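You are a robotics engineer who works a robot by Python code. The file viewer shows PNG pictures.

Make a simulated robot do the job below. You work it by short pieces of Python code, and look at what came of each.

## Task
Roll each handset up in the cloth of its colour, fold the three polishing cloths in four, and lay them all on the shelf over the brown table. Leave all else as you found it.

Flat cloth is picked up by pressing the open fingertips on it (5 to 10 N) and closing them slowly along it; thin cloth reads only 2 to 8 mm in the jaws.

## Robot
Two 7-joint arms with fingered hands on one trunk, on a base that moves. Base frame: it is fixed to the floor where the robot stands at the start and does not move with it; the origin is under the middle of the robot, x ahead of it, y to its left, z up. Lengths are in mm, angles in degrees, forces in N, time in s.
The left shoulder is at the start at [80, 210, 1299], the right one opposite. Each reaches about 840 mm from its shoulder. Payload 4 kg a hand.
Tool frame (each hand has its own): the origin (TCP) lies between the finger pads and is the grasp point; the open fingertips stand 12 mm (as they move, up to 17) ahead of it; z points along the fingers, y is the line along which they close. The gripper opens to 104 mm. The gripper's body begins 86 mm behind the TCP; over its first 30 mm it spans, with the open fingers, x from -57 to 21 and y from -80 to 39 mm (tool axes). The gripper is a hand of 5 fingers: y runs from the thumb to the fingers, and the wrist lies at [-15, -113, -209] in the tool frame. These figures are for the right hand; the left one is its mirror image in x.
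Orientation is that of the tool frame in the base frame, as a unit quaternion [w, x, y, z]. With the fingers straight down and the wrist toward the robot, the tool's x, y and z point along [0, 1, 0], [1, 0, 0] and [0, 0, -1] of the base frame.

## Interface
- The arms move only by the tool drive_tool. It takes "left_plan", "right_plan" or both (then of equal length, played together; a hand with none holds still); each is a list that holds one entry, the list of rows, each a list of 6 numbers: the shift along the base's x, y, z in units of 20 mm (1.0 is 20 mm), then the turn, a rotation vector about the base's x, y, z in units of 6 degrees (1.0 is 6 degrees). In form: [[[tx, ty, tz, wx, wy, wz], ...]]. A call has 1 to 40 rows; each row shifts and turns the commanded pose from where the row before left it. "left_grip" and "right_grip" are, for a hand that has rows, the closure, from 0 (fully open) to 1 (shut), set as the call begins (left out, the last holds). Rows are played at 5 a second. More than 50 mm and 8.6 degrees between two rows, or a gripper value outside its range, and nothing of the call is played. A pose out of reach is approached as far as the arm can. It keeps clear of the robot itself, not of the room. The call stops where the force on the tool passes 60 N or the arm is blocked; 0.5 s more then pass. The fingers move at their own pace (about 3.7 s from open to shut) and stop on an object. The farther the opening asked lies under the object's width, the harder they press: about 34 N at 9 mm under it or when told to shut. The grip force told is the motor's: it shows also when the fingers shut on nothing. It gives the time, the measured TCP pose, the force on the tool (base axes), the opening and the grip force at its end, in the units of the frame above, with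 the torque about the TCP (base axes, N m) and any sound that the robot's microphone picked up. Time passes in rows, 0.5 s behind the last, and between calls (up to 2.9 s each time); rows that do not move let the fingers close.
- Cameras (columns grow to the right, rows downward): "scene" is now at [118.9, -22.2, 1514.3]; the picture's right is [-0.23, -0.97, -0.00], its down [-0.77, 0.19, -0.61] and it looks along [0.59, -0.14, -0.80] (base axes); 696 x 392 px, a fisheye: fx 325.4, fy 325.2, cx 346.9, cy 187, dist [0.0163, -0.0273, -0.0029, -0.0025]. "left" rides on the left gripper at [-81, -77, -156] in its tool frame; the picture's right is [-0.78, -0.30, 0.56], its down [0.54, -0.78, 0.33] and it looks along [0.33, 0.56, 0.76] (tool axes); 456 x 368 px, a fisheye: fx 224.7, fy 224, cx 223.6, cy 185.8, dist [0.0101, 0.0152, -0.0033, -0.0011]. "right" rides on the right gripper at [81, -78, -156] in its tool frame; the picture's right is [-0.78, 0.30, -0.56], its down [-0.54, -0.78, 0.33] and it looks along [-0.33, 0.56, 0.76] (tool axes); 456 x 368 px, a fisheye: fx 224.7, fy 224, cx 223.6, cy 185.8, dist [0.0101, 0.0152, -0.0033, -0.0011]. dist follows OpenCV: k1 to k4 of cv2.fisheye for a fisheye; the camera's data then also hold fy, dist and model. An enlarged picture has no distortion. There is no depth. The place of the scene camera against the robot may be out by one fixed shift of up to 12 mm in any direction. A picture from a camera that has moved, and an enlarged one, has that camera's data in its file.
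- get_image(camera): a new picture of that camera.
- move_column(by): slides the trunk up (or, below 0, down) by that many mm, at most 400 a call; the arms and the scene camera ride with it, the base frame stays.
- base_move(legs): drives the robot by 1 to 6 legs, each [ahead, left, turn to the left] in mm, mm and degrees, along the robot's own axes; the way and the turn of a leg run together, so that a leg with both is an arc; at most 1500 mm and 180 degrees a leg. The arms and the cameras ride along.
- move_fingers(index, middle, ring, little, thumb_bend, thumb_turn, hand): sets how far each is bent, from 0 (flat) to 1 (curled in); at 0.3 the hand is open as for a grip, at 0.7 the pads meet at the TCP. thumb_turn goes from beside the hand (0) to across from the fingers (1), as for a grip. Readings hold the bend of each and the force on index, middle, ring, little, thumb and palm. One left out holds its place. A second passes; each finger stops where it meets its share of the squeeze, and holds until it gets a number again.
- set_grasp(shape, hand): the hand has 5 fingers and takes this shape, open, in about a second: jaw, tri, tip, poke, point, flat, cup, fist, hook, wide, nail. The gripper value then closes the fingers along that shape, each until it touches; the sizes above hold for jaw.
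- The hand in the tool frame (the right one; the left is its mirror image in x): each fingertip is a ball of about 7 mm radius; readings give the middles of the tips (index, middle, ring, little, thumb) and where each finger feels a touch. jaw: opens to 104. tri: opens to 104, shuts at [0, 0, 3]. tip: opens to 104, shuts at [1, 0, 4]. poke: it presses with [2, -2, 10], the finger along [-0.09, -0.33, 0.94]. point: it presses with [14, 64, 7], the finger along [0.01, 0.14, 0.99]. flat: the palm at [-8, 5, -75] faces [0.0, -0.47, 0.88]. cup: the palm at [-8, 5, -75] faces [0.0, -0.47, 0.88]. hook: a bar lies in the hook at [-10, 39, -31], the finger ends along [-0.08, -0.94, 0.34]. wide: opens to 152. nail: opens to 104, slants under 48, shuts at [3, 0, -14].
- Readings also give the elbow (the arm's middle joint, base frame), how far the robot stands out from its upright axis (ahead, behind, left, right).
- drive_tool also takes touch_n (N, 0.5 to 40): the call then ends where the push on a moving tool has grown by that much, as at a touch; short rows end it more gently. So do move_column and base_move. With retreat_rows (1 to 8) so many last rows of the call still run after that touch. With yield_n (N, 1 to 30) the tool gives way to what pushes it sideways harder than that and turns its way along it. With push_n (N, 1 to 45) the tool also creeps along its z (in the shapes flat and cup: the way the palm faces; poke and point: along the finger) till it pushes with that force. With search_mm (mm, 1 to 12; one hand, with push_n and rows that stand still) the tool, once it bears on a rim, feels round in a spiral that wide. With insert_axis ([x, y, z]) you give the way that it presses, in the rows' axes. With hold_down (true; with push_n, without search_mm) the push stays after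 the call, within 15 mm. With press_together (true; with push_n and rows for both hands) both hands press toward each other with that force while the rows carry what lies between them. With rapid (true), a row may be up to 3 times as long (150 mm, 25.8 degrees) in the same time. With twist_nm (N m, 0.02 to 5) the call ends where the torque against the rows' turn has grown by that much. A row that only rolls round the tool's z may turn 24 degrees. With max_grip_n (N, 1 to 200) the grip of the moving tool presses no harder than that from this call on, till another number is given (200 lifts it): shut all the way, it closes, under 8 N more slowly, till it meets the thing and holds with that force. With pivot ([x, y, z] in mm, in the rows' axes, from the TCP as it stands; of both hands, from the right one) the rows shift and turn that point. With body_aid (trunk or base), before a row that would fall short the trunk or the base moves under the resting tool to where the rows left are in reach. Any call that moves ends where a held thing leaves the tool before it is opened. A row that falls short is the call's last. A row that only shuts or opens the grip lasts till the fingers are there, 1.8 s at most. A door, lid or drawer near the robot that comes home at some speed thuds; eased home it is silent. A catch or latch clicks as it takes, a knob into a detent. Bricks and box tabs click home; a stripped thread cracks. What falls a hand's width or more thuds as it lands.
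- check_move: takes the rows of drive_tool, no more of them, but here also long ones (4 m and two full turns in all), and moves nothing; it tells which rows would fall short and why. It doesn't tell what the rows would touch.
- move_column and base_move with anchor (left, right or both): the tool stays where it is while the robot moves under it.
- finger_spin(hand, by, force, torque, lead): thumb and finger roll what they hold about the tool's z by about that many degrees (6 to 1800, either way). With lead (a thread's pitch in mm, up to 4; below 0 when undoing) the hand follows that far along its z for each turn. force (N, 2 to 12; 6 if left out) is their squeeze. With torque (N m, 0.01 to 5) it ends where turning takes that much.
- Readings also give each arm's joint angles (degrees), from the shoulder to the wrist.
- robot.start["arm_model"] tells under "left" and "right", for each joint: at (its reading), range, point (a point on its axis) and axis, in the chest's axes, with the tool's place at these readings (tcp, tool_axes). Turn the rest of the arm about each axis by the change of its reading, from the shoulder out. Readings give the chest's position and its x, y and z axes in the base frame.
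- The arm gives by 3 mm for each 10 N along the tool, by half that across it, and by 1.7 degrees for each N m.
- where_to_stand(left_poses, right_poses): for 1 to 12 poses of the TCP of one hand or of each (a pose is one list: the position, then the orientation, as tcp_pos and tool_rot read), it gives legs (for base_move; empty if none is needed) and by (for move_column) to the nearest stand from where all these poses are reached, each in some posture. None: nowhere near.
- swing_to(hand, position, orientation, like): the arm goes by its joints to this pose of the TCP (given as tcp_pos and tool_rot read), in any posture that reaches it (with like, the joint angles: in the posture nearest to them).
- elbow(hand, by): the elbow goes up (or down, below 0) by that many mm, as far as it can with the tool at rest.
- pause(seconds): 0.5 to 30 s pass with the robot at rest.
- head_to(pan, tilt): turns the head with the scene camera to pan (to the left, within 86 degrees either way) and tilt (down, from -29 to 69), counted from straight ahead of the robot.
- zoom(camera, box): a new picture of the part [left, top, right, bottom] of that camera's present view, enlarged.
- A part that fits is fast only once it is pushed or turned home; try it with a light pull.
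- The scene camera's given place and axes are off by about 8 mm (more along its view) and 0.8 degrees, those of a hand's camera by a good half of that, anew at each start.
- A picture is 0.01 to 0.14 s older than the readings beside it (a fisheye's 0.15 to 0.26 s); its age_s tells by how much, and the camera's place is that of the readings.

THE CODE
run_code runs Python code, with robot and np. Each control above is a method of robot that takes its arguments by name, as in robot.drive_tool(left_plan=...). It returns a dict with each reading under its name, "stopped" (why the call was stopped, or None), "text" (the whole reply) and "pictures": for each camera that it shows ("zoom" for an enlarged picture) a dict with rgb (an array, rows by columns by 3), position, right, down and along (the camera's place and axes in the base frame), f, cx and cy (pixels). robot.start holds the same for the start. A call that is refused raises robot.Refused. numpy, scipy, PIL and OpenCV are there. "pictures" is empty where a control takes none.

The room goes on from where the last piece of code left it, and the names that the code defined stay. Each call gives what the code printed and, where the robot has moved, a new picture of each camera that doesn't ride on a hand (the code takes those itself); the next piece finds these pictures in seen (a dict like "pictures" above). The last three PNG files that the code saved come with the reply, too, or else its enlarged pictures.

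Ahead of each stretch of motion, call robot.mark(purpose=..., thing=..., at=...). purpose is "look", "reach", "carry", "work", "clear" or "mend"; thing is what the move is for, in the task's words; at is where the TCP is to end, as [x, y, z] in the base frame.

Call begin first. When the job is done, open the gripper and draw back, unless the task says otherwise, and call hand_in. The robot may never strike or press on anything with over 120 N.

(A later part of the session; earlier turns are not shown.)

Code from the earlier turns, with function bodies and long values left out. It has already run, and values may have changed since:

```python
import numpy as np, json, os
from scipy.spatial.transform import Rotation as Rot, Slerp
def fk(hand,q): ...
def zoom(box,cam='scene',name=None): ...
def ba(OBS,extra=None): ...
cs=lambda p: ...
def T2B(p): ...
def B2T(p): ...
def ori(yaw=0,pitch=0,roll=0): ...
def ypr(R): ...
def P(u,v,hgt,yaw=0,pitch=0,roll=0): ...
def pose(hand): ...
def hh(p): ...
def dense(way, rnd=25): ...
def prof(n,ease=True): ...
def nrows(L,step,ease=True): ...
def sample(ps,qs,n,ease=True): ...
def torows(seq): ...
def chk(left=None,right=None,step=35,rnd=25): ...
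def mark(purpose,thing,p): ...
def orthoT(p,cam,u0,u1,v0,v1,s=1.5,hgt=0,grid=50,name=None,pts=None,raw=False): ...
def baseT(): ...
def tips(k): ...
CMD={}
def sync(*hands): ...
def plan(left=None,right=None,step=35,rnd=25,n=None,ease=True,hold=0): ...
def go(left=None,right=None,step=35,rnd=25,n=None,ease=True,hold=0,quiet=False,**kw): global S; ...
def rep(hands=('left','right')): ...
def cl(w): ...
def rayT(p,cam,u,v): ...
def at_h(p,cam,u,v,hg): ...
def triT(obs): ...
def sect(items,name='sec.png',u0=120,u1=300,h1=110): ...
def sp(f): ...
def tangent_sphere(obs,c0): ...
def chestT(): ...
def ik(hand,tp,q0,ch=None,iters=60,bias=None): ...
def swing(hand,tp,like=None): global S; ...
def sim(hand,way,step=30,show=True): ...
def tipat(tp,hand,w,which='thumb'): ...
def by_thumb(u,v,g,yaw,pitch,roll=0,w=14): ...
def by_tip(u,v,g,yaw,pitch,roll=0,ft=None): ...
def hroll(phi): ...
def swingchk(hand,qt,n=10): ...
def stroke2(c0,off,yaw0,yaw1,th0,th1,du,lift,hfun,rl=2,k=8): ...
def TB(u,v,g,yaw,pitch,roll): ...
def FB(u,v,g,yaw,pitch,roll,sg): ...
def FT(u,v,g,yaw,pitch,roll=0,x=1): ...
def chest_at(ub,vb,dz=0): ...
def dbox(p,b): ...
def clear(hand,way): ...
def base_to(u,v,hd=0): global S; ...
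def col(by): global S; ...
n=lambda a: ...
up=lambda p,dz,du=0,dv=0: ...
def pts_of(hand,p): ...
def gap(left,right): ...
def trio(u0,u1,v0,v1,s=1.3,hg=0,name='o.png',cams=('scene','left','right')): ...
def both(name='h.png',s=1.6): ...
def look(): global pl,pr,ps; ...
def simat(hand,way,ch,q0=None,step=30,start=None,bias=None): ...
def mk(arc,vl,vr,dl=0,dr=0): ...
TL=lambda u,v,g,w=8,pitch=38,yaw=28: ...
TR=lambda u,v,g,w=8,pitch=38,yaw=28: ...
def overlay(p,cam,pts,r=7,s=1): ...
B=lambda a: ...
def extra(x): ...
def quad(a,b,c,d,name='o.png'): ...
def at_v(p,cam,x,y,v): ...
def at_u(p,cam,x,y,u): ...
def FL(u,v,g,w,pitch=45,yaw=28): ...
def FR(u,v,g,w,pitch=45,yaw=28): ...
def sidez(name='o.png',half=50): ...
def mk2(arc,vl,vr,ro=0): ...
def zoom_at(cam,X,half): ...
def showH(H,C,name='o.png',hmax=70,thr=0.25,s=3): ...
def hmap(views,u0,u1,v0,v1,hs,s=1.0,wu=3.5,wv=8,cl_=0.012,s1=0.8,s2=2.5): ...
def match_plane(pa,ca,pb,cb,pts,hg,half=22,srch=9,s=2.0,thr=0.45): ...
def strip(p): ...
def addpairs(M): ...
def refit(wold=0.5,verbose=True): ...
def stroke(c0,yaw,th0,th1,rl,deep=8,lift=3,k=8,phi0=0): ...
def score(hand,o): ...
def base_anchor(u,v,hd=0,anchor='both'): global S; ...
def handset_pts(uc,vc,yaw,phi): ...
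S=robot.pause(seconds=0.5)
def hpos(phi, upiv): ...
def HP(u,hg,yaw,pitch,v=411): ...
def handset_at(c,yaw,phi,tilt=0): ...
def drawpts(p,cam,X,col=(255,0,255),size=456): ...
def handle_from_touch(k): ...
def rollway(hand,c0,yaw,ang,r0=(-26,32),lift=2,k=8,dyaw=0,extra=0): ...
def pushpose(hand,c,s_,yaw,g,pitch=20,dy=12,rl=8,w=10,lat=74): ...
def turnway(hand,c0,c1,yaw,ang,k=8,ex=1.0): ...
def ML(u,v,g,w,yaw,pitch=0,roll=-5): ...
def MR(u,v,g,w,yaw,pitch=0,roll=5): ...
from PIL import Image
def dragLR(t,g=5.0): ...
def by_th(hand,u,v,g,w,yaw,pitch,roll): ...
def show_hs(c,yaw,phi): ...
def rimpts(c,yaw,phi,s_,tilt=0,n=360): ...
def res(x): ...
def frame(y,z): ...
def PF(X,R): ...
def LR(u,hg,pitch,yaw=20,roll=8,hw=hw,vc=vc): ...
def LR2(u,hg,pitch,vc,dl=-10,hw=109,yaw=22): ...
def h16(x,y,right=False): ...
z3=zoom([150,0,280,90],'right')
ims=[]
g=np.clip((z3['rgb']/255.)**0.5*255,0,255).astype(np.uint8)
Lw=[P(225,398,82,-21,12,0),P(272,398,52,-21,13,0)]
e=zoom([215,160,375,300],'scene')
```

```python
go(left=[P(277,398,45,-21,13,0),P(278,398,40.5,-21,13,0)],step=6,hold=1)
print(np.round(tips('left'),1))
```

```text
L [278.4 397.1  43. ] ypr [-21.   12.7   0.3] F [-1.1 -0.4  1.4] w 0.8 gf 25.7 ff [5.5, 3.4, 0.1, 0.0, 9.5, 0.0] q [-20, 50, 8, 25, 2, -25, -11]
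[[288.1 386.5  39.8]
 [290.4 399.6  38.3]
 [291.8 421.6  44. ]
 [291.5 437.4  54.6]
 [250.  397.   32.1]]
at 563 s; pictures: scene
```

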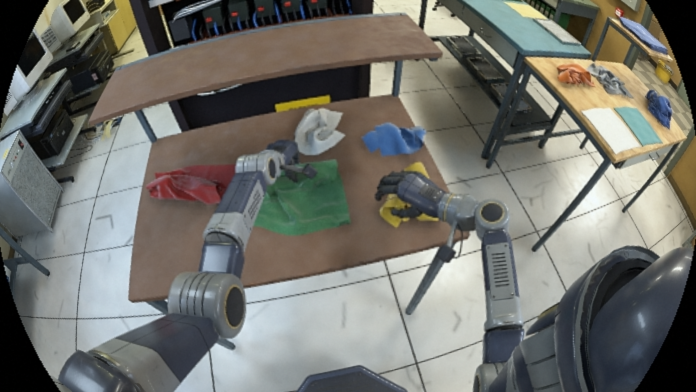

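```python
mark('clear','green handset',P(100,540,100))
go(left=[P(272,398,43,-18,12,0)],n=8,ease=False,left_grip=1-54/104)
Lw=[P(262,400,100,-18,14,0),P(170,500,115,-24,24,0),P(95,580,115,-28,34,0)]
go(left=Lw,step=32)
look(); both(); trio(40,340,230,600,s=1.35)
```

```text
L [272.3 396.8  42.3] ypr [-17.9  12.    0.1] F [ 0.4 -0.2 -1.2] w 54.0 gf 0.0 ff [0.0, 0.0, 0.0, 0.0, 0.0, 0.0] q [-21, 48, 9, 29, -6, -27, -2]
L [ 94.8 579.7 115.8] ypr [-27.9  33.8   0.2] F [ 1.1 -0.7 -0.3] w 54.0 gf 0.0 ff [0.1, 0.1, 0.0, 0.0, 0.0, 0.0] q [1, -1, 14, 94, 61, -47, -67]
at 568 s; pictures: scene, h.png, o.png
```

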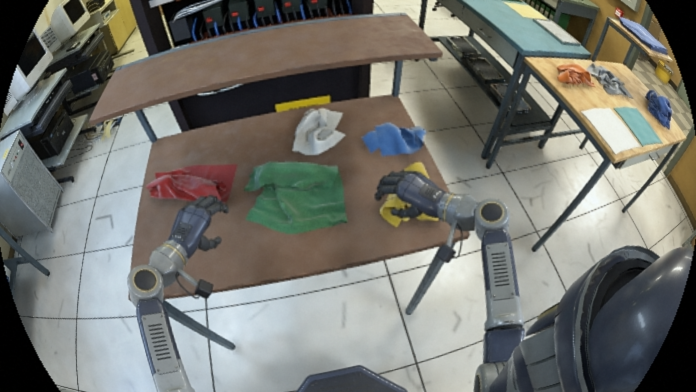

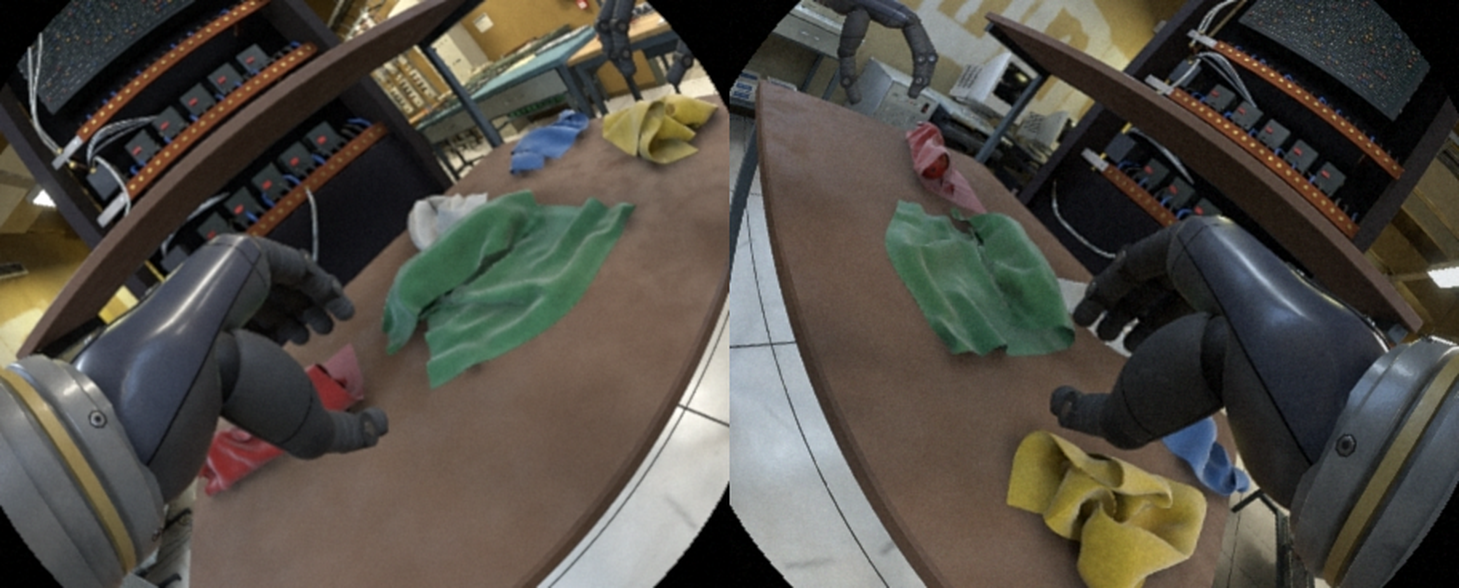

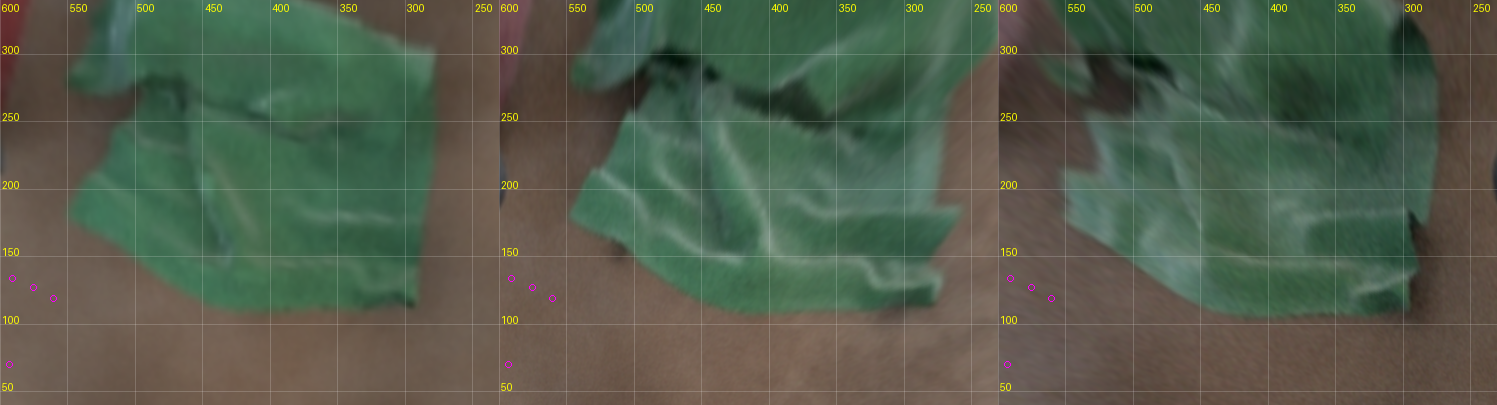

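```python
e=zoom([235,145,360,245],'scene'); Image.fromarray(e['rgb']).save('e.png')
zl=zoom([230,100,410,260],'left'); zr=zoom([80,100,230,240],'right')
Image.fromarray(np.hstack([zl['rgb'],zr['rgb']])).resize((1500,750),Image.LANCZOS).save('q.png')
orthoT(e,'scene',80,370,250,580,s=2.6,hgt=0,grid=20).save('o.png')
```

```text
at 568 s; pictures: e.png, q.png, o.png
```

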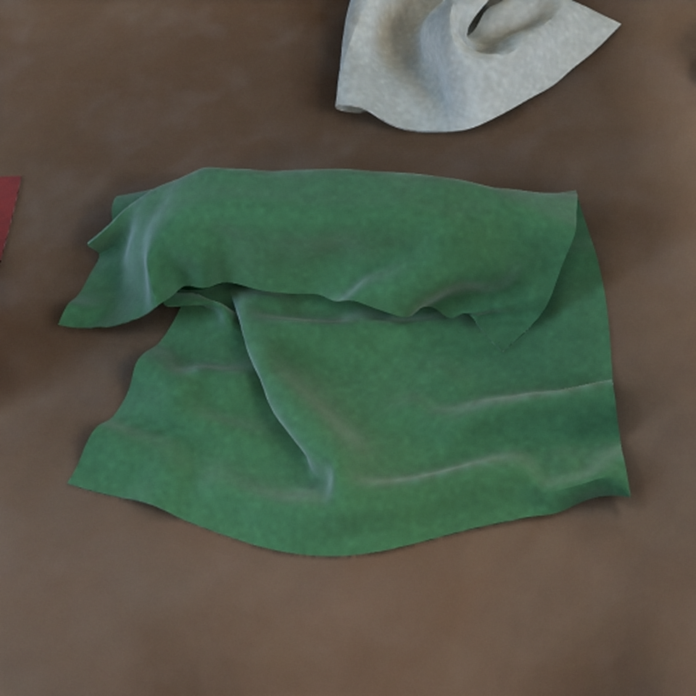

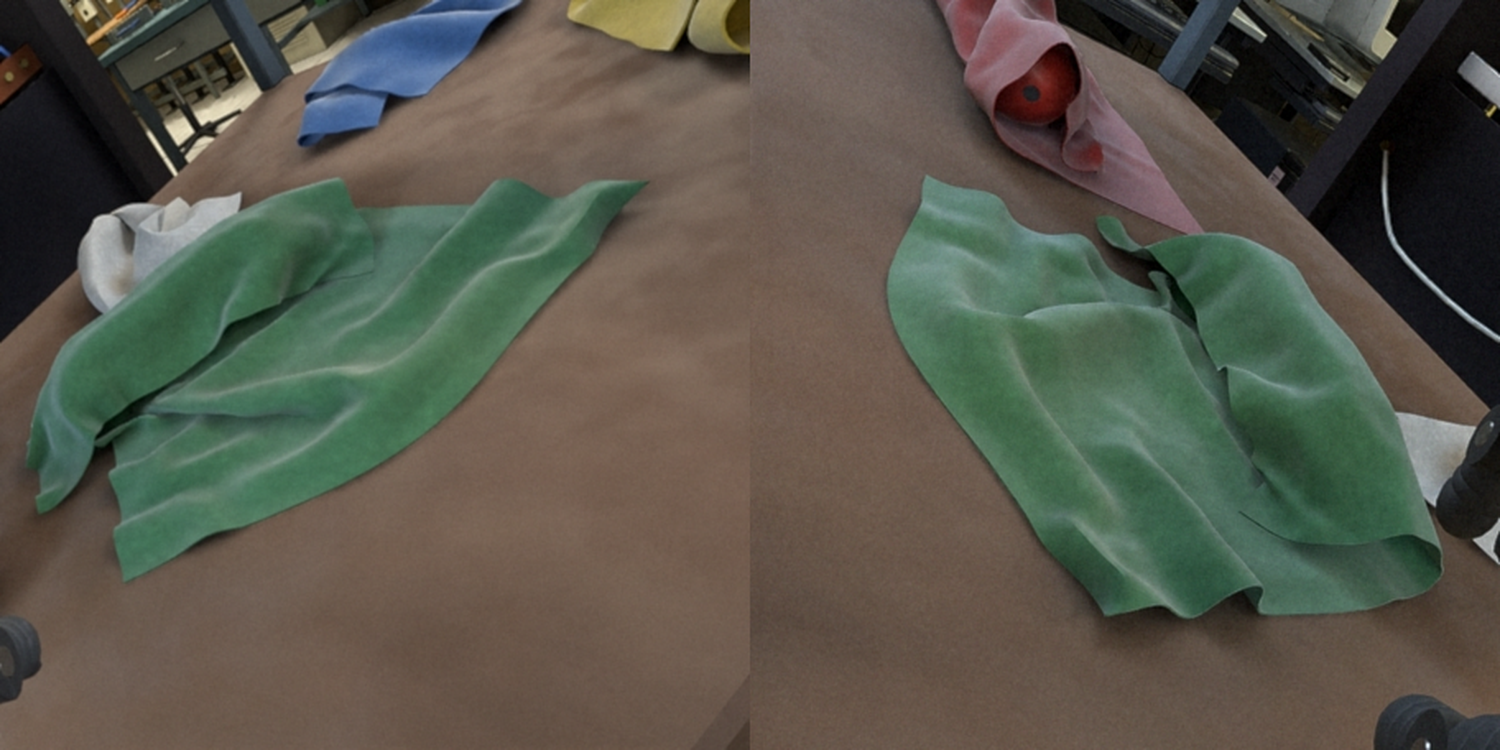

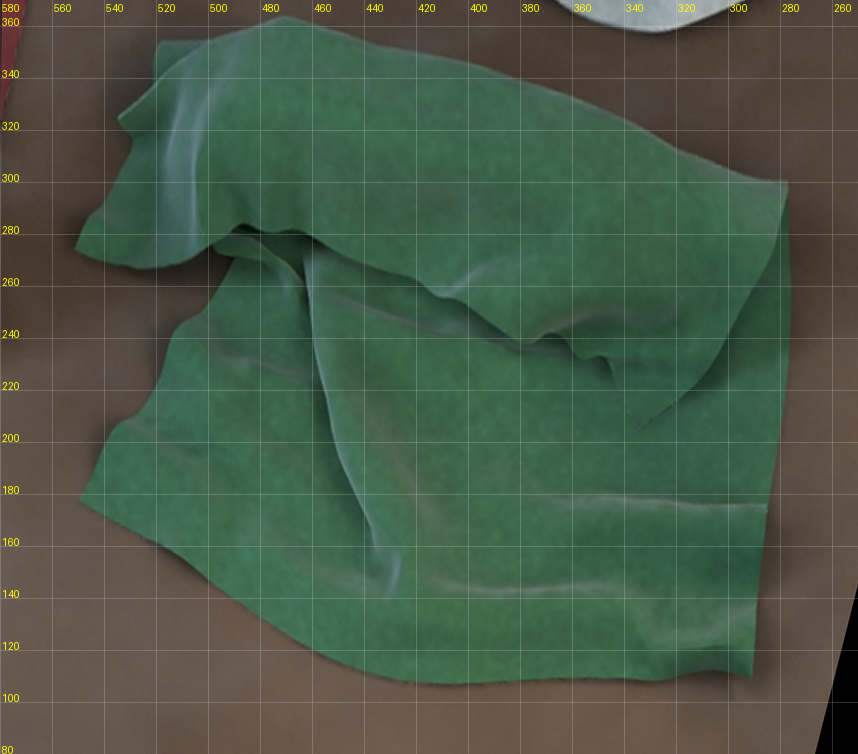

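```python
A0=TL(203,519,5,13); B0=TR(142,304,5,13); A1=TL(3,534,5,13); B1=TR(3,288,5,13)
Lw=[up(A0,45,-15,5),up(A0,3)]; Rw=[up(B0,50,-12,-12),up(B0,3)]
a=sim('left',Lw+[A1]); b=sim('right',Rw+[B1]); print(score('left',a),score('right',b)); gap(Lw,Rw); gap(Lw+[A1],Rw+[B1]); clear('left',Lw+[A1]); clear('right',Rw+[B1])
```

```text
end [  -7.  -17.    9.   83.  104.  -30. -111.    0.] min [  -8.  -17.    9.   51.   61.  -47. -111.    0.] max [  1.  20.  14.  93. 104. -30. -68.   0.] elbow [-457.6  633.2  212.7]
end [  74.  -25.  -35.   83.   72.  -59. -112.    0.] min [  52.  -25.  -75.   65.   72.  -60. -112.    0.] max [ 91.  14. -35.  86. 110. -19. -80.   0.] elbow [-401.4  335.5  228.7]
(49, 12, 0) (16, 17, 0)
hand gap min 172 at 30 end 172
hand gap min 171 at 17 end 195
left clear (shelf, table): {'wrist': (301, 59), 'cam': (334, 70), 'neck': (272, 56), 'back': (209, 51), 'fing': (208, 44)}
right clear (shelf, table): {'wrist': (353, 68), 'cam': (385, 78), 'neck': (319, 57), 'back': (251, 51), 'fing': (242, 44)}
at 568 s; pictures: none, as the robot has not moved
```

```python
tp=up(B0,75,-15,-15)
q0=np.array(S['right_joint angles'])
qL=sim('left',[up(A0,75,-15,15)],show=False)[-1,:7]; print(qL.round())
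for seed in ([10,15,-15,80,60,-35,-60],[-10,15,-10,80,-60,-35,60],[0,10,0,80,60,-40,-60]):
    q1,e,el=ik('right',tp,np.array(seed,float),iters=200); print(q1.round(),e,el)
```

```text
[ -4.  16.  10.  68.  70. -34. -79.]
[ 16.   4. -12.  81.  71. -33. -76.] 1.2731354016932707e-07 [-350.6  198.7  193.1]
[ 37.   5. -35.  81.  72. -32. -75.] 1.0406785830972681e-06 [-351.1  189.5  193.4]
[  3.   4.   2.  81.  70. -34. -76.] 5.443102395728658e-08 [-350.2  203.7  193.1]
at 568 s; pictures: none, as the robot has not moved
```

```python
def jpath(hand,q1,n=12):
    c,A=chestT(); q0=np.array(S[hand+'_joint angles'])
    for t in np.linspace(0,1,n):
        x,R,pts,_=fk(hand,q0+(q1-q0)*t); print(hh(c+A@x).round(),ypr(Rot.from_matrix(A@R)).round(),'elbow',hh(c+A@pts[3]).round(),'wrist',hh(c+A@pts[5]).round())
q1,e,el=ik('right',tp,np.array([4,12,-8,75,70,-34,-78.]),iters=200,bias=[4,14,-10,75,70,-34,-78]); print(q1.round(),e,el)
jpath('right',q1)
```

```text
[  9.   4.  -5.  81.  71. -34. -76.] 1.3923737144427707e-13 [-350.4  201.2  193.1]
[ 69. 205. 111.] [40. 35.  0.] elbow [-371.  150.  199.] wrist [-86.  57. 217.]
[ 82. 212. 115.] [39. 36. -1.] elbow [-364.  153.  198.] wrist [-77.  67. 218.]
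[ 95. 219. 118.] [38. 37. -1.] elbow [-358.  157.  197.] wrist [-69.  77. 218.]
[105. 228. 121.] [37. 38. -2.] elbow [-352.  162.  196.] wrist [-62.  88. 218.]
[114. 236. 122.] [36. 38. -2.] elbow [-348.  168.  195.] wrist [-56.  99. 216.]
[122. 245. 121.] [35. 39. -1.] elbow [-346.  173.  195.] wrist [-52. 111. 214.]
[128. 254. 120.] [34. 39. -1.] elbow [-344.  179.  194.] wrist [-49. 123. 211.]
[132. 263. 117.] [33. 39. -1.] elbow [-343.  184.  194.] wrist [-47. 134. 207.]
[135. 272. 112.] [31. 39. -1.] elbow [-344.  189.  193.] wrist [-46. 146. 203.]
[136. 280. 106.] [30. 39. -0.] elbow [-345.  194.  193.] wrist [-47. 157. 198.]
[136. 287.  99.] [29. 39. -0.] elbow [-348.  198.  193.] wrist [-48. 168. 192.]
[135. 293.  91.] [28. 38. -0.] elbow [-350.  201.  193.] wrist [-51. 177. 186.]
at 568 s; pictures: none, as the robot has not moved
```

```python
mark('reach','green cloth',B0)
swing('right',tp,like=q1)
Lw=[up(A0,45,-15,5),up(A0,12)]; Rw=[up(B0,12)]
a=sim('left',Lw+[A1]); b=sim('right',Rw+[B1])
go(left=Lw,right=Rw,n=8,left_grip=1-13/104,right_grip=1-13/104,max_grip_n=12)
look(); both(); print(np.round([tips('left')[4],tips('right')[4]],1))
```

```text
R [134.4 293.7  91.5] ypr [28.2 38.  -0.2] F [ 0.6 -0.3 -0.8] w 33.8 gf 0.0 ff [0.1, 0.0, 0.0, 0.0, 0.0, 0.0] q [14, 3, -10, 82, 71, -33, -76]
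end [  -7.  -17.    9.   83.  104.  -30. -111.    0.] min [  -8.  -17.    9.   53.   61.  -47. -111.    0.] max [  1.  19.  14.  93. 104. -30. -68.   0.] elbow [-457.5  632.9  212.8]
end [  16.  -17.   -5.   83.   94.  -38. -109.    0.] min [  11.  -17.  -11.   66.   71.  -38. -109.    0.] max [ 16.   7.  -5.  83.  94. -28. -76.   0.] elbow [-452.5  231.7  212.7]
L [210.6 514.1  28.1] ypr [-28.3  37.6   0.4] F [ 1.2  0.4 -0.6] w 12.2 gf 0.1 ff [0.0, 0.0, 0.0, 0.0, 0.0, 0.1] q [-6, 20, 12, 51, 88, -30, -102]
R [149.7 307.7  28.4] ypr [28.2 38.  -0.2] F [-1.8 -1.4  0.5] w 11.4 gf 0.0 ff [0.0, 0.0, 0.1, 0.0, 0.1, 0.1] q [11, 8, -10, 65, 92, -28, -99]
[[202.1 518.7  16.9]
 [141.6 303.9  17.4]]
at 573 s; pictures: scene, h.png
```

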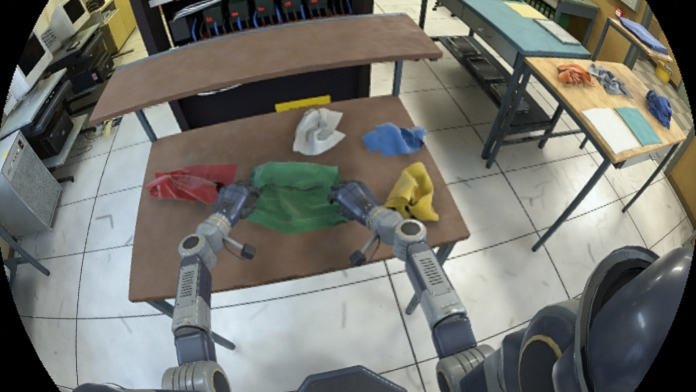

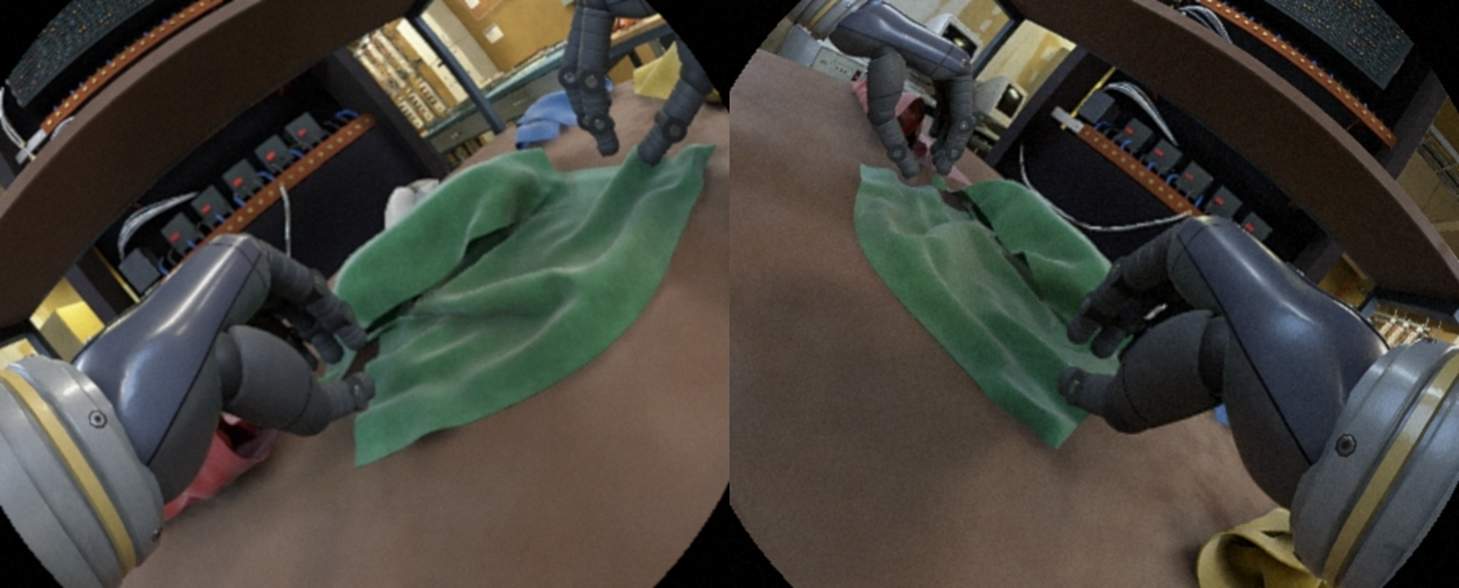

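```python
za=zoom([170,170,310,310],'left'); zb=zoom([146,170,286,310],'right')
pts=[tips('left')[4],tips('right')[4]]
Image.fromarray(np.hstack([np.array(orthoT(za,'left',150,260,460,580,s=4.5,hgt=3,grid=10,pts=pts)),np.array(orthoT(zb,'right',90,200,250,370,s=4.5,hgt=3,grid=10,pts=pts))])).save('o.png')
```

```text
at 573 s; pictures: o.png
```

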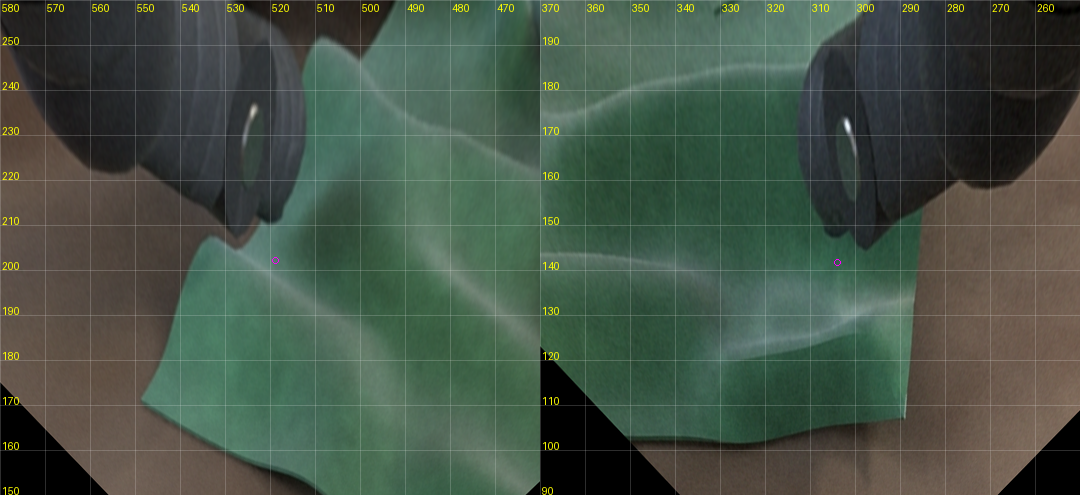

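```python
A0=TL(194,513,4.8,12); B0=TR(142,304,4.8,12)
mark('work','green cloth',TL(3,533,5,12))
go(left=[up(A0,9),A0],right=[up(B0,9),B0],n=3,rnd=3,hold=1)
Lw=[TL(140,527,4.8,12),TL(70,533,4.8,12)]; Rw=[TR(128,296,4.8,12),TR(70,289,4.8,12)]
go(left=Lw,right=Rw,step=18)
look(); both(); trio(-40,300,240,590,s=1.4)
```

```text
L [201.  508.4  17.7] ypr [-28.2  37.7   0.4] F [-0.   0.6  3.5] w 12.2 gf 0.0 ff [0.1, 0.1, 0.0, 0.0, 2.3, 0.0] q [-8, 19, 13, 50, 92, -30, -106]
R [149.3 307.2  17.8] ypr [28.  38.1 -0.1] F [-0.1 -0.9  5.5] w 11.8 gf 0.1 ff [0.0, 0.1, 0.1, 0.0, 1.3, 0.0] q [10, 8, -10, 62, 96, -28, -104]
L [ 78.9 528.1  19.2] ypr [-28.   38.    0.3] F [ 2.5 -0.1  5.1] w 14.1 gf 0.1 ff [0.1, 0.1, 0.1, 0.0, 3.1, 0.1] q [-8, -5, 12, 75, 95, -30, -104]
R [ 79.  292.5  19.2] ypr [27.9 38.2  0.1] F [ 2.3 -2.5  6.6] w 13.7 gf 0.1 ff [0.0, 0.1, 0.1, 0.1, 1.6, 0.1] q [14, -5, -7, 75, 92, -33, -103]
at 577 s; pictures: scene, h.png, o.png
```

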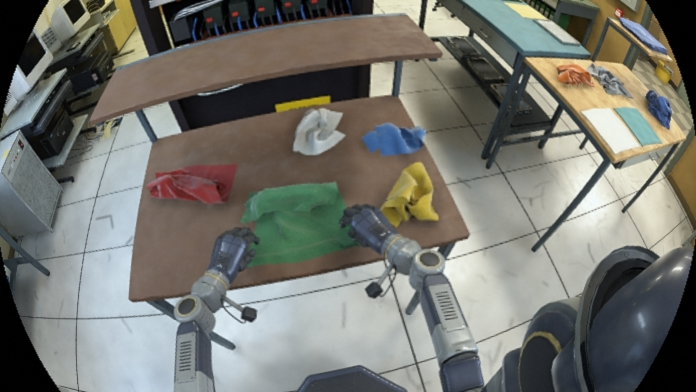

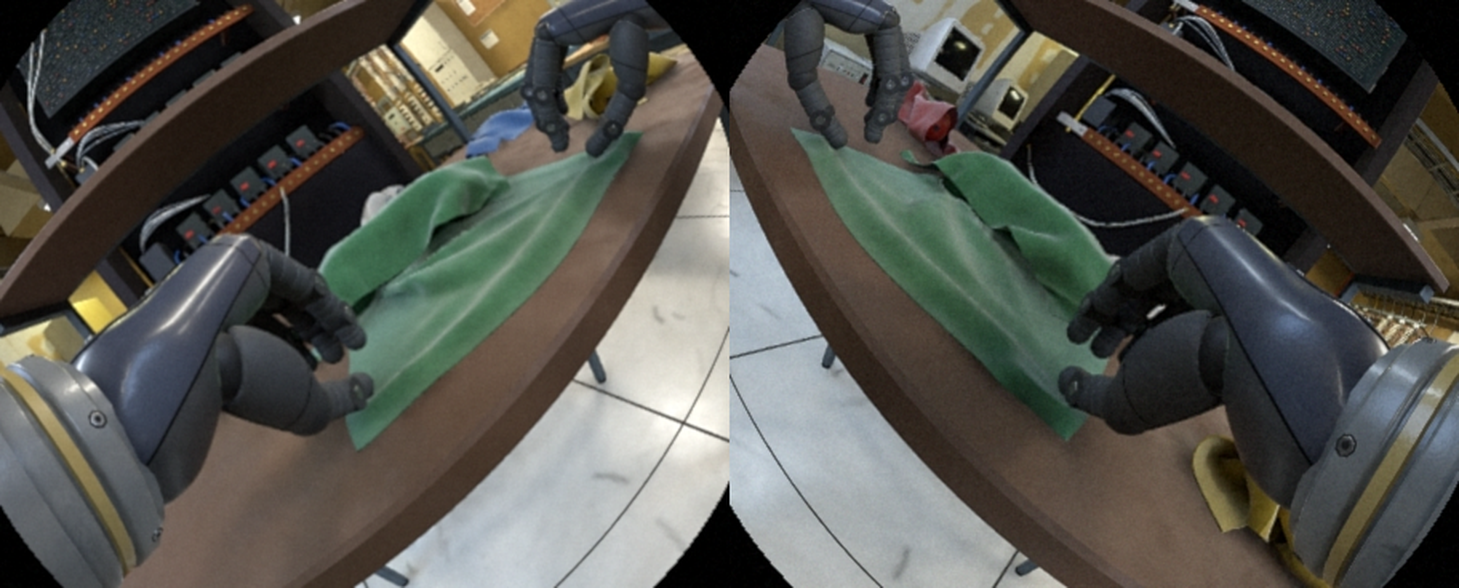

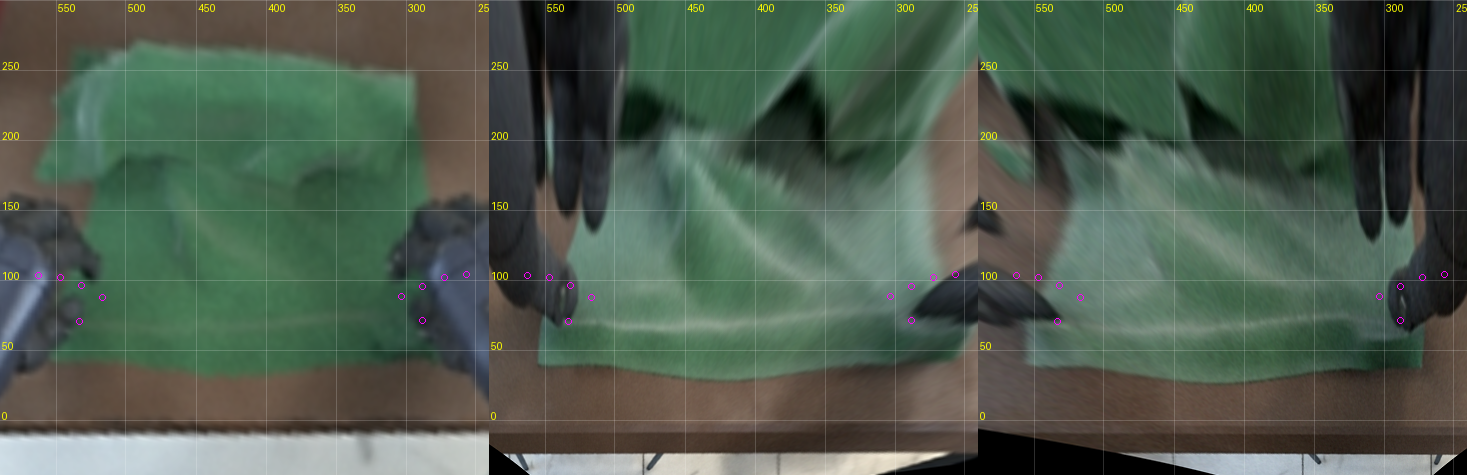

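```python
go(left=[TL(0,533,5.0,12)],right=[TR(0,289,5.3,12)],step=16)
look(); both(); trio(-60,240,240,590,s=1.4)
```

```text
L [  8.3 528.3  19.5] ypr [-28.1  38.1   0.3] F [ 2.4 -0.5  5.9] w 12.9 gf 0.1 ff [0.0, 0.0, 0.0, 0.0, 4.2, 0.0] q [-6, -18, 8, 85, 104, -30, -111]
R [  8.2 292.9  20.2] ypr [27.9 38.2  0.1] F [ 2.9 -0.2  4.1] w 12.2 gf 0.0 ff [0.0, 0.1, 0.0, 0.1, 1.6, 0.0] q [10, -18, -1, 85, 96, -36, -109]
at 579 s; pictures: scene, h.png, o.png
```

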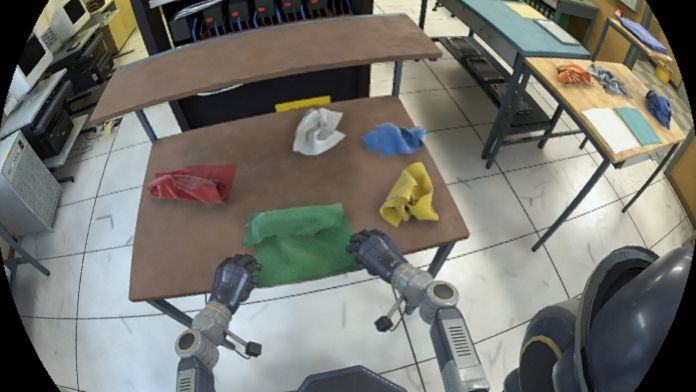

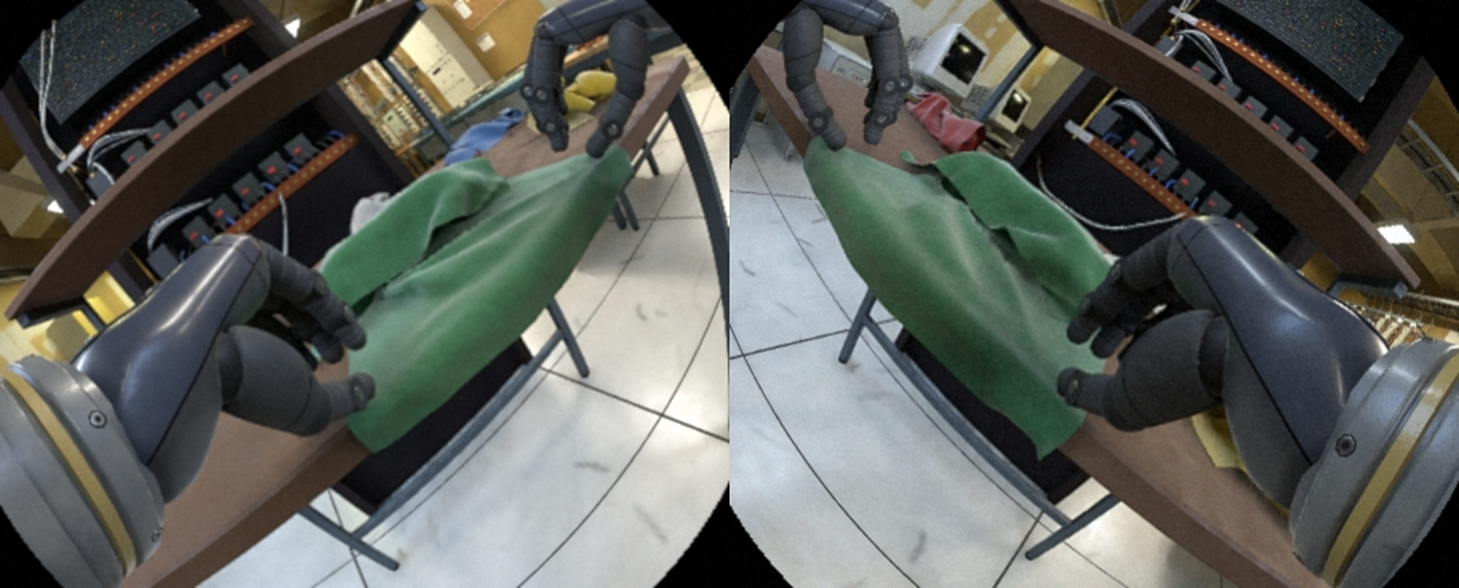

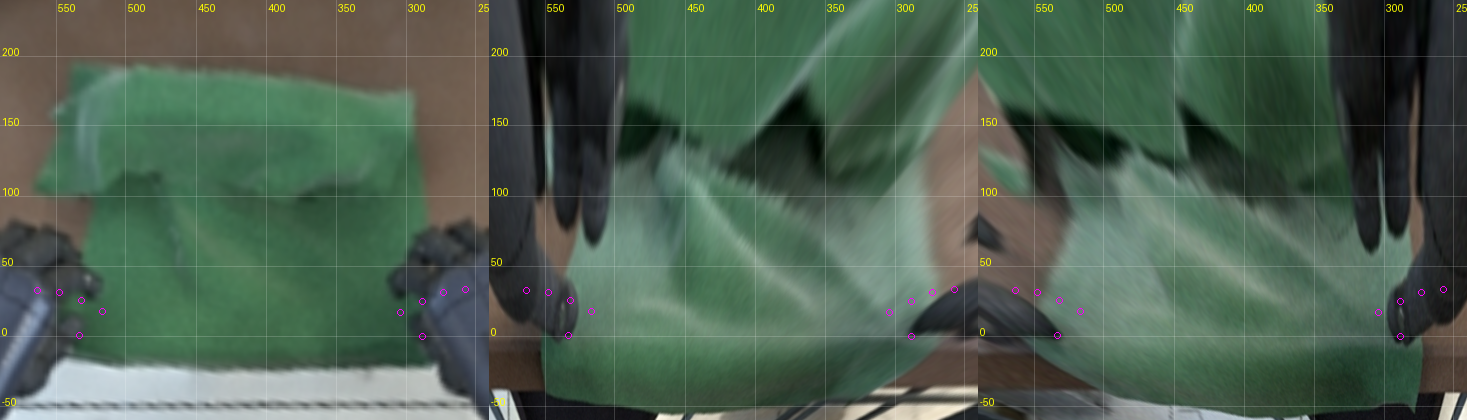

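```python
vl,vr=533,292
mark('reach','green cloth',TL(-20,vl+2,2,0,45))
go(left=[up(CMD['left'],22)],right=[up(CMD['right'],22)],n=2,left_grip=1-60/104,right_grip=1-60/104,quiet=True)
Lw=[FL(8,vl,55,50),FL(3,vl,25,60),FL(3,vl,6,60)]; Rw=[FR(8,vr,55,50),FR(3,vr,25,60),FR(3,vr,6,60)]
for w in Lw: print(hh(w[0]).round())
print(hh(CMD['left'][0]))
```

```text
[-20. 535.  35.]
[-28. 537.   1.]
[-28. 537. -18.]
[  7.5 529.   38.1]
at 580 s; pictures: scene
```

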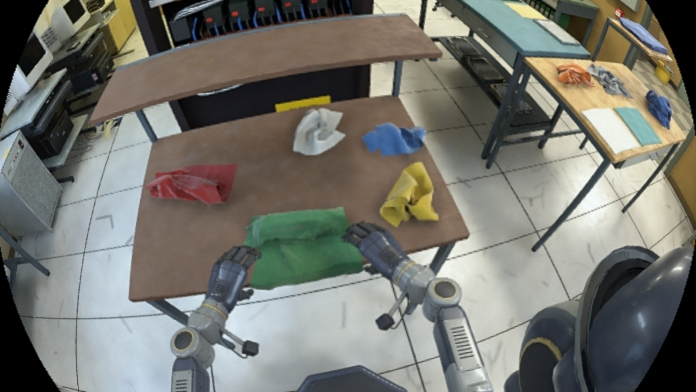

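```python
Lw=[FL(8,vl,62,55),FL(3,vl,30,60),FL(3,vl,6,60)]; Rw=[FR(8,vr,62,55),FR(3,vr,30,60),FR(3,vr,6,60)]
print(score('left',sim('left',Lw)),score('right',sim('right',Rw)))
go(left=Lw,right=Rw,step=14,rnd=10,hold=1)
look(); sidez('q.png',55); print(np.round([tips('left')[1],tips('left')[4],tips('right')[1],tips('right')[4]],1))
```

```text
end [   1.  -19.    7.   72.  125.  -45. -137.    0.] min [ -11.  -23.    7.   72.   99.  -45. -137.    0.] max [   1.  -19.   11.   89.  125.  -28. -104.    0.] elbow [-469.3  618.5  217.1]
end [  17.  -19.   -1.   71.  115.  -49. -134.    0.] min [   9.  -23.   -1.   71.   92.  -49. -134.    0.] max [  17.  -19.    0.   89.  115.  -35. -103.    0.] elbow [-463.   236.4  216.9]
(35, 14, 0) (38, 11, 0)
L [-29.2 536.2 -17.3] ypr [-27.7  45.1  -0.1] F [-0.4 -0.2  1.5] w 61.6 gf 0.1 ff [0.0, 0.0, 0.0, 0.1, 0.1, 0.0] q [4, -20, 5, 72, 123, -46, -137]
R [-28.6 287.5 -17.3] ypr [27.6 44.9  0.5] F [-0.5  0.2  4.6] w 60.8 gf 0.1 ff [0.0, 0.0, 0.0, 0.1, 0.1, 0.1] q [18, -19, -1, 72, 114, -50, -133]
[[  1.8 532.4   6.8]
 [-52.  547.5 -46.4]
 [  1.5 291.    6.9]
 [-50.6 276.1 -46. ]]
at 584 s; pictures: scene, q.png
```

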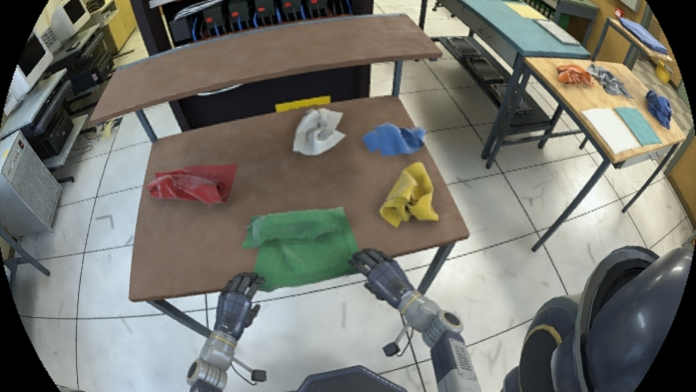

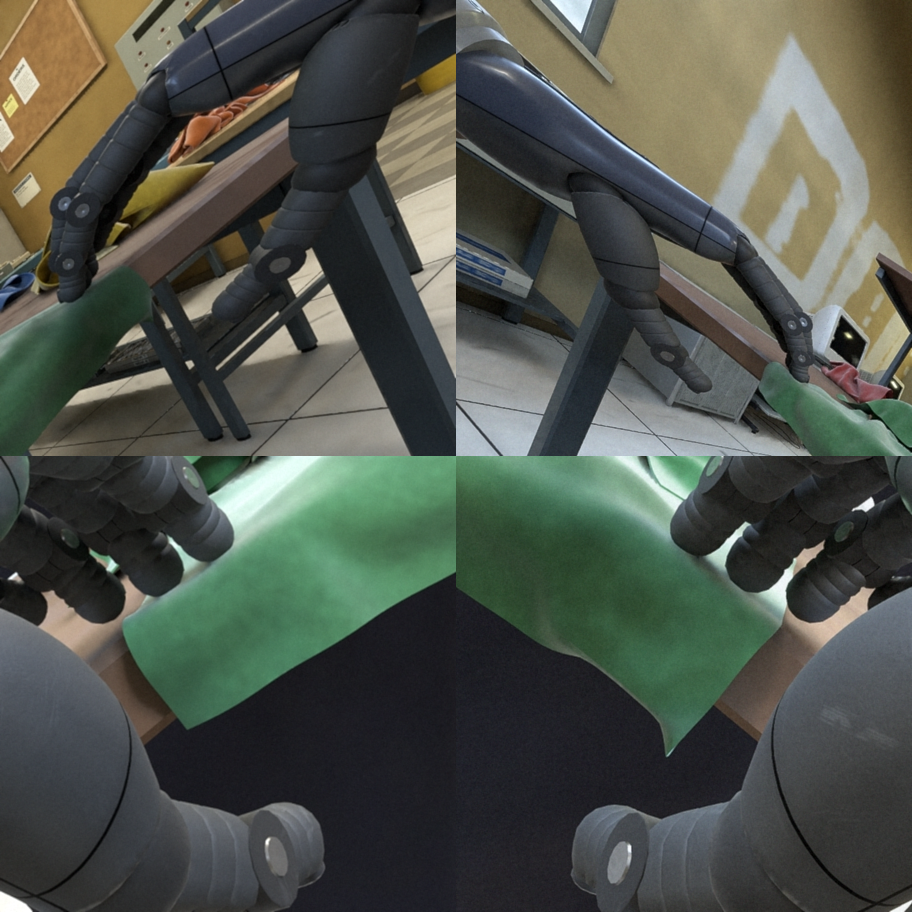

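```python
o4=sidez('q.png',55)
z5=zoom_at('left',[-20,280,-18],22); z6=zoom_at('right',[-20,545,-18],22)
Image.fromarray(np.hstack([z5['rgb'],z6['rgb']])).resize((1400,700),Image.LANCZOS).save('o.png')
for nm,z,cam,px in (('Lcorner',o4[2],'left',(188,272)),('Rcorner',o4[3],'right',(211,301))):
    print(nm,[at_v(z,cam,*px,v).round() for v in ((547,552) if cam=='left' else (273,278))])
```

```text
Lcorner [array([-104.,  547.,    1.]), array([-17., 552., -25.])]
Rcorner [array([ 729.,  273., -322.]), array([120., 278., -91.])]
at 584 s; pictures: q.png, o.png
```

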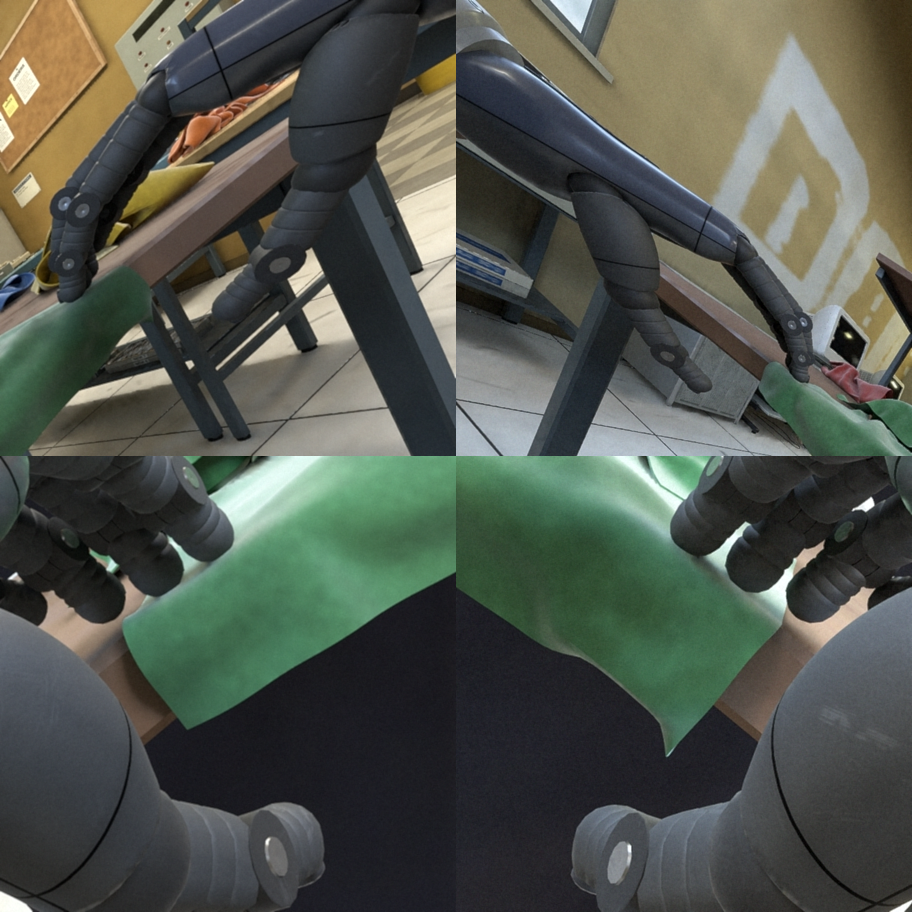

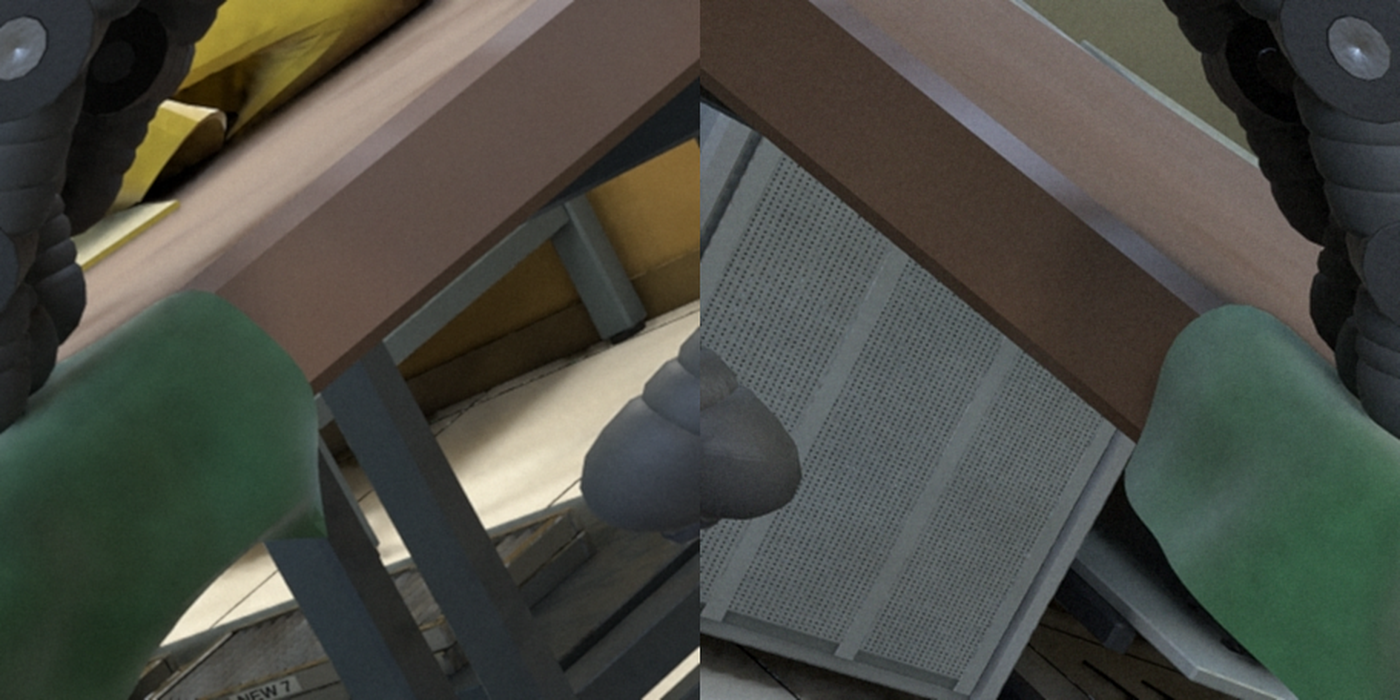

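```python
k=456/700
print(triT([(z5,'left',327*k,538*k),(o4[3],'right',211,301)]))
print(triT([(z5,'left',268*k,540*k),(o4[3],'right',200,256)]))
print(triT([(z6,'right',428*k,492*k),(o4[2],'left',188,272)]))
print(triT([(z6,'right',470*k,572*k),(o4[2],'left',260,232)]))
for px in ((315,395),(205,290),(250,318)): print(at_v(z5,'left',px[0]*k,px[1]*k,275))
for px in ((437,442),(468,345),(520,305)): print(at_v(z6,'right',px[0]*k,px[1]*k,550))
```

```text
(array([-12.3, 279.1, -39.7]), array([0.7, 0.7]))
(array([-11.9, 287.6, -33.9]), array([0.1, 0.1]))
(array([ -4.3, 552.7, -30.4]), array([1.2, 1.2]))
(array([ -9.5, 532.5, -33.3]), array([1.8, 1.8]))
[-16.4 275.  -20.9]
[-10.9 275.   -1.1]
[-14.1 275.   -7.4]
[ -8.8 550.  -23.6]
[-11.2 550.   -9. ]
[ -7.9 550.   -0.3]
at 584 s; pictures: none, as the robot has not moved
```

```python
mark('mend','green cloth',FL(1,vl,6,60))
go(left=[FL(3,vl,5,60),FL(21,vl,5,60)],right=[FR(3,vr,5.5,60),FR(21,vr,5.5,60)],step=8,rnd=1)
go(left=[FL(21,vl,17,60),FL(1,vl,17,60),FL(1,vl,5.5,60)],right=[FR(21,vr,17,60),FR(1,vr,17,60),FR(1,vr,6,60)],n=6,rnd=4,hold=1)
look(); o4=sidez('q.png',55)
z5=zoom_at('left',[-20,280,-10],22); z6=zoom_at('right',[-20,545,-10],22)
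Image.fromarray(np.hstack([z5['rgb'],z6['rgb']])).resize((1400,700),Image.LANCZOS).save('o.png')
```

```text
L [-11.7 536.6 -17.4] ypr [-27.9  45.2  -0. ] F [-0.9 -1.4  2.4] w 61.2 gf 0.1 ff [0.0, 0.1, 0.1, 0.1, 0.0, 0.1] q [4, -17, 5, 70, 122, -45, -135]
R [-10.1 287.3 -17.3] ypr [27.6 45.2  0.5] F [-0.6 -0.7  3.7] w 60.0 gf 0.1 ff [0.0, 0.0, 0.0, 0.1, 0.0, 0.0] q [18, -16, -3, 70, 114, -49, -132]
L [-30.6 536.4 -17.3] ypr [-27.7  45.1  -0.1] F [-0.6  0.1  1.3] w 61.2 gf 0.0 ff [0.0, 0.0, 0.0, 0.0, 0.0, 0.0] q [3, -20, 6, 72, 124, -45, -137]
R [-29.6 287.6 -17.1] ypr [28.  45.2  0. ] F [-1.7  0.3 -0.3] w 60.0 gf 0.0 ff [0.0, 0.0, 0.0, 0.1, 0.0, 0.1] q [19, -20, -2, 72, 114, -50, -133]
at 587 s; pictures: scene, q.png, o.png
```

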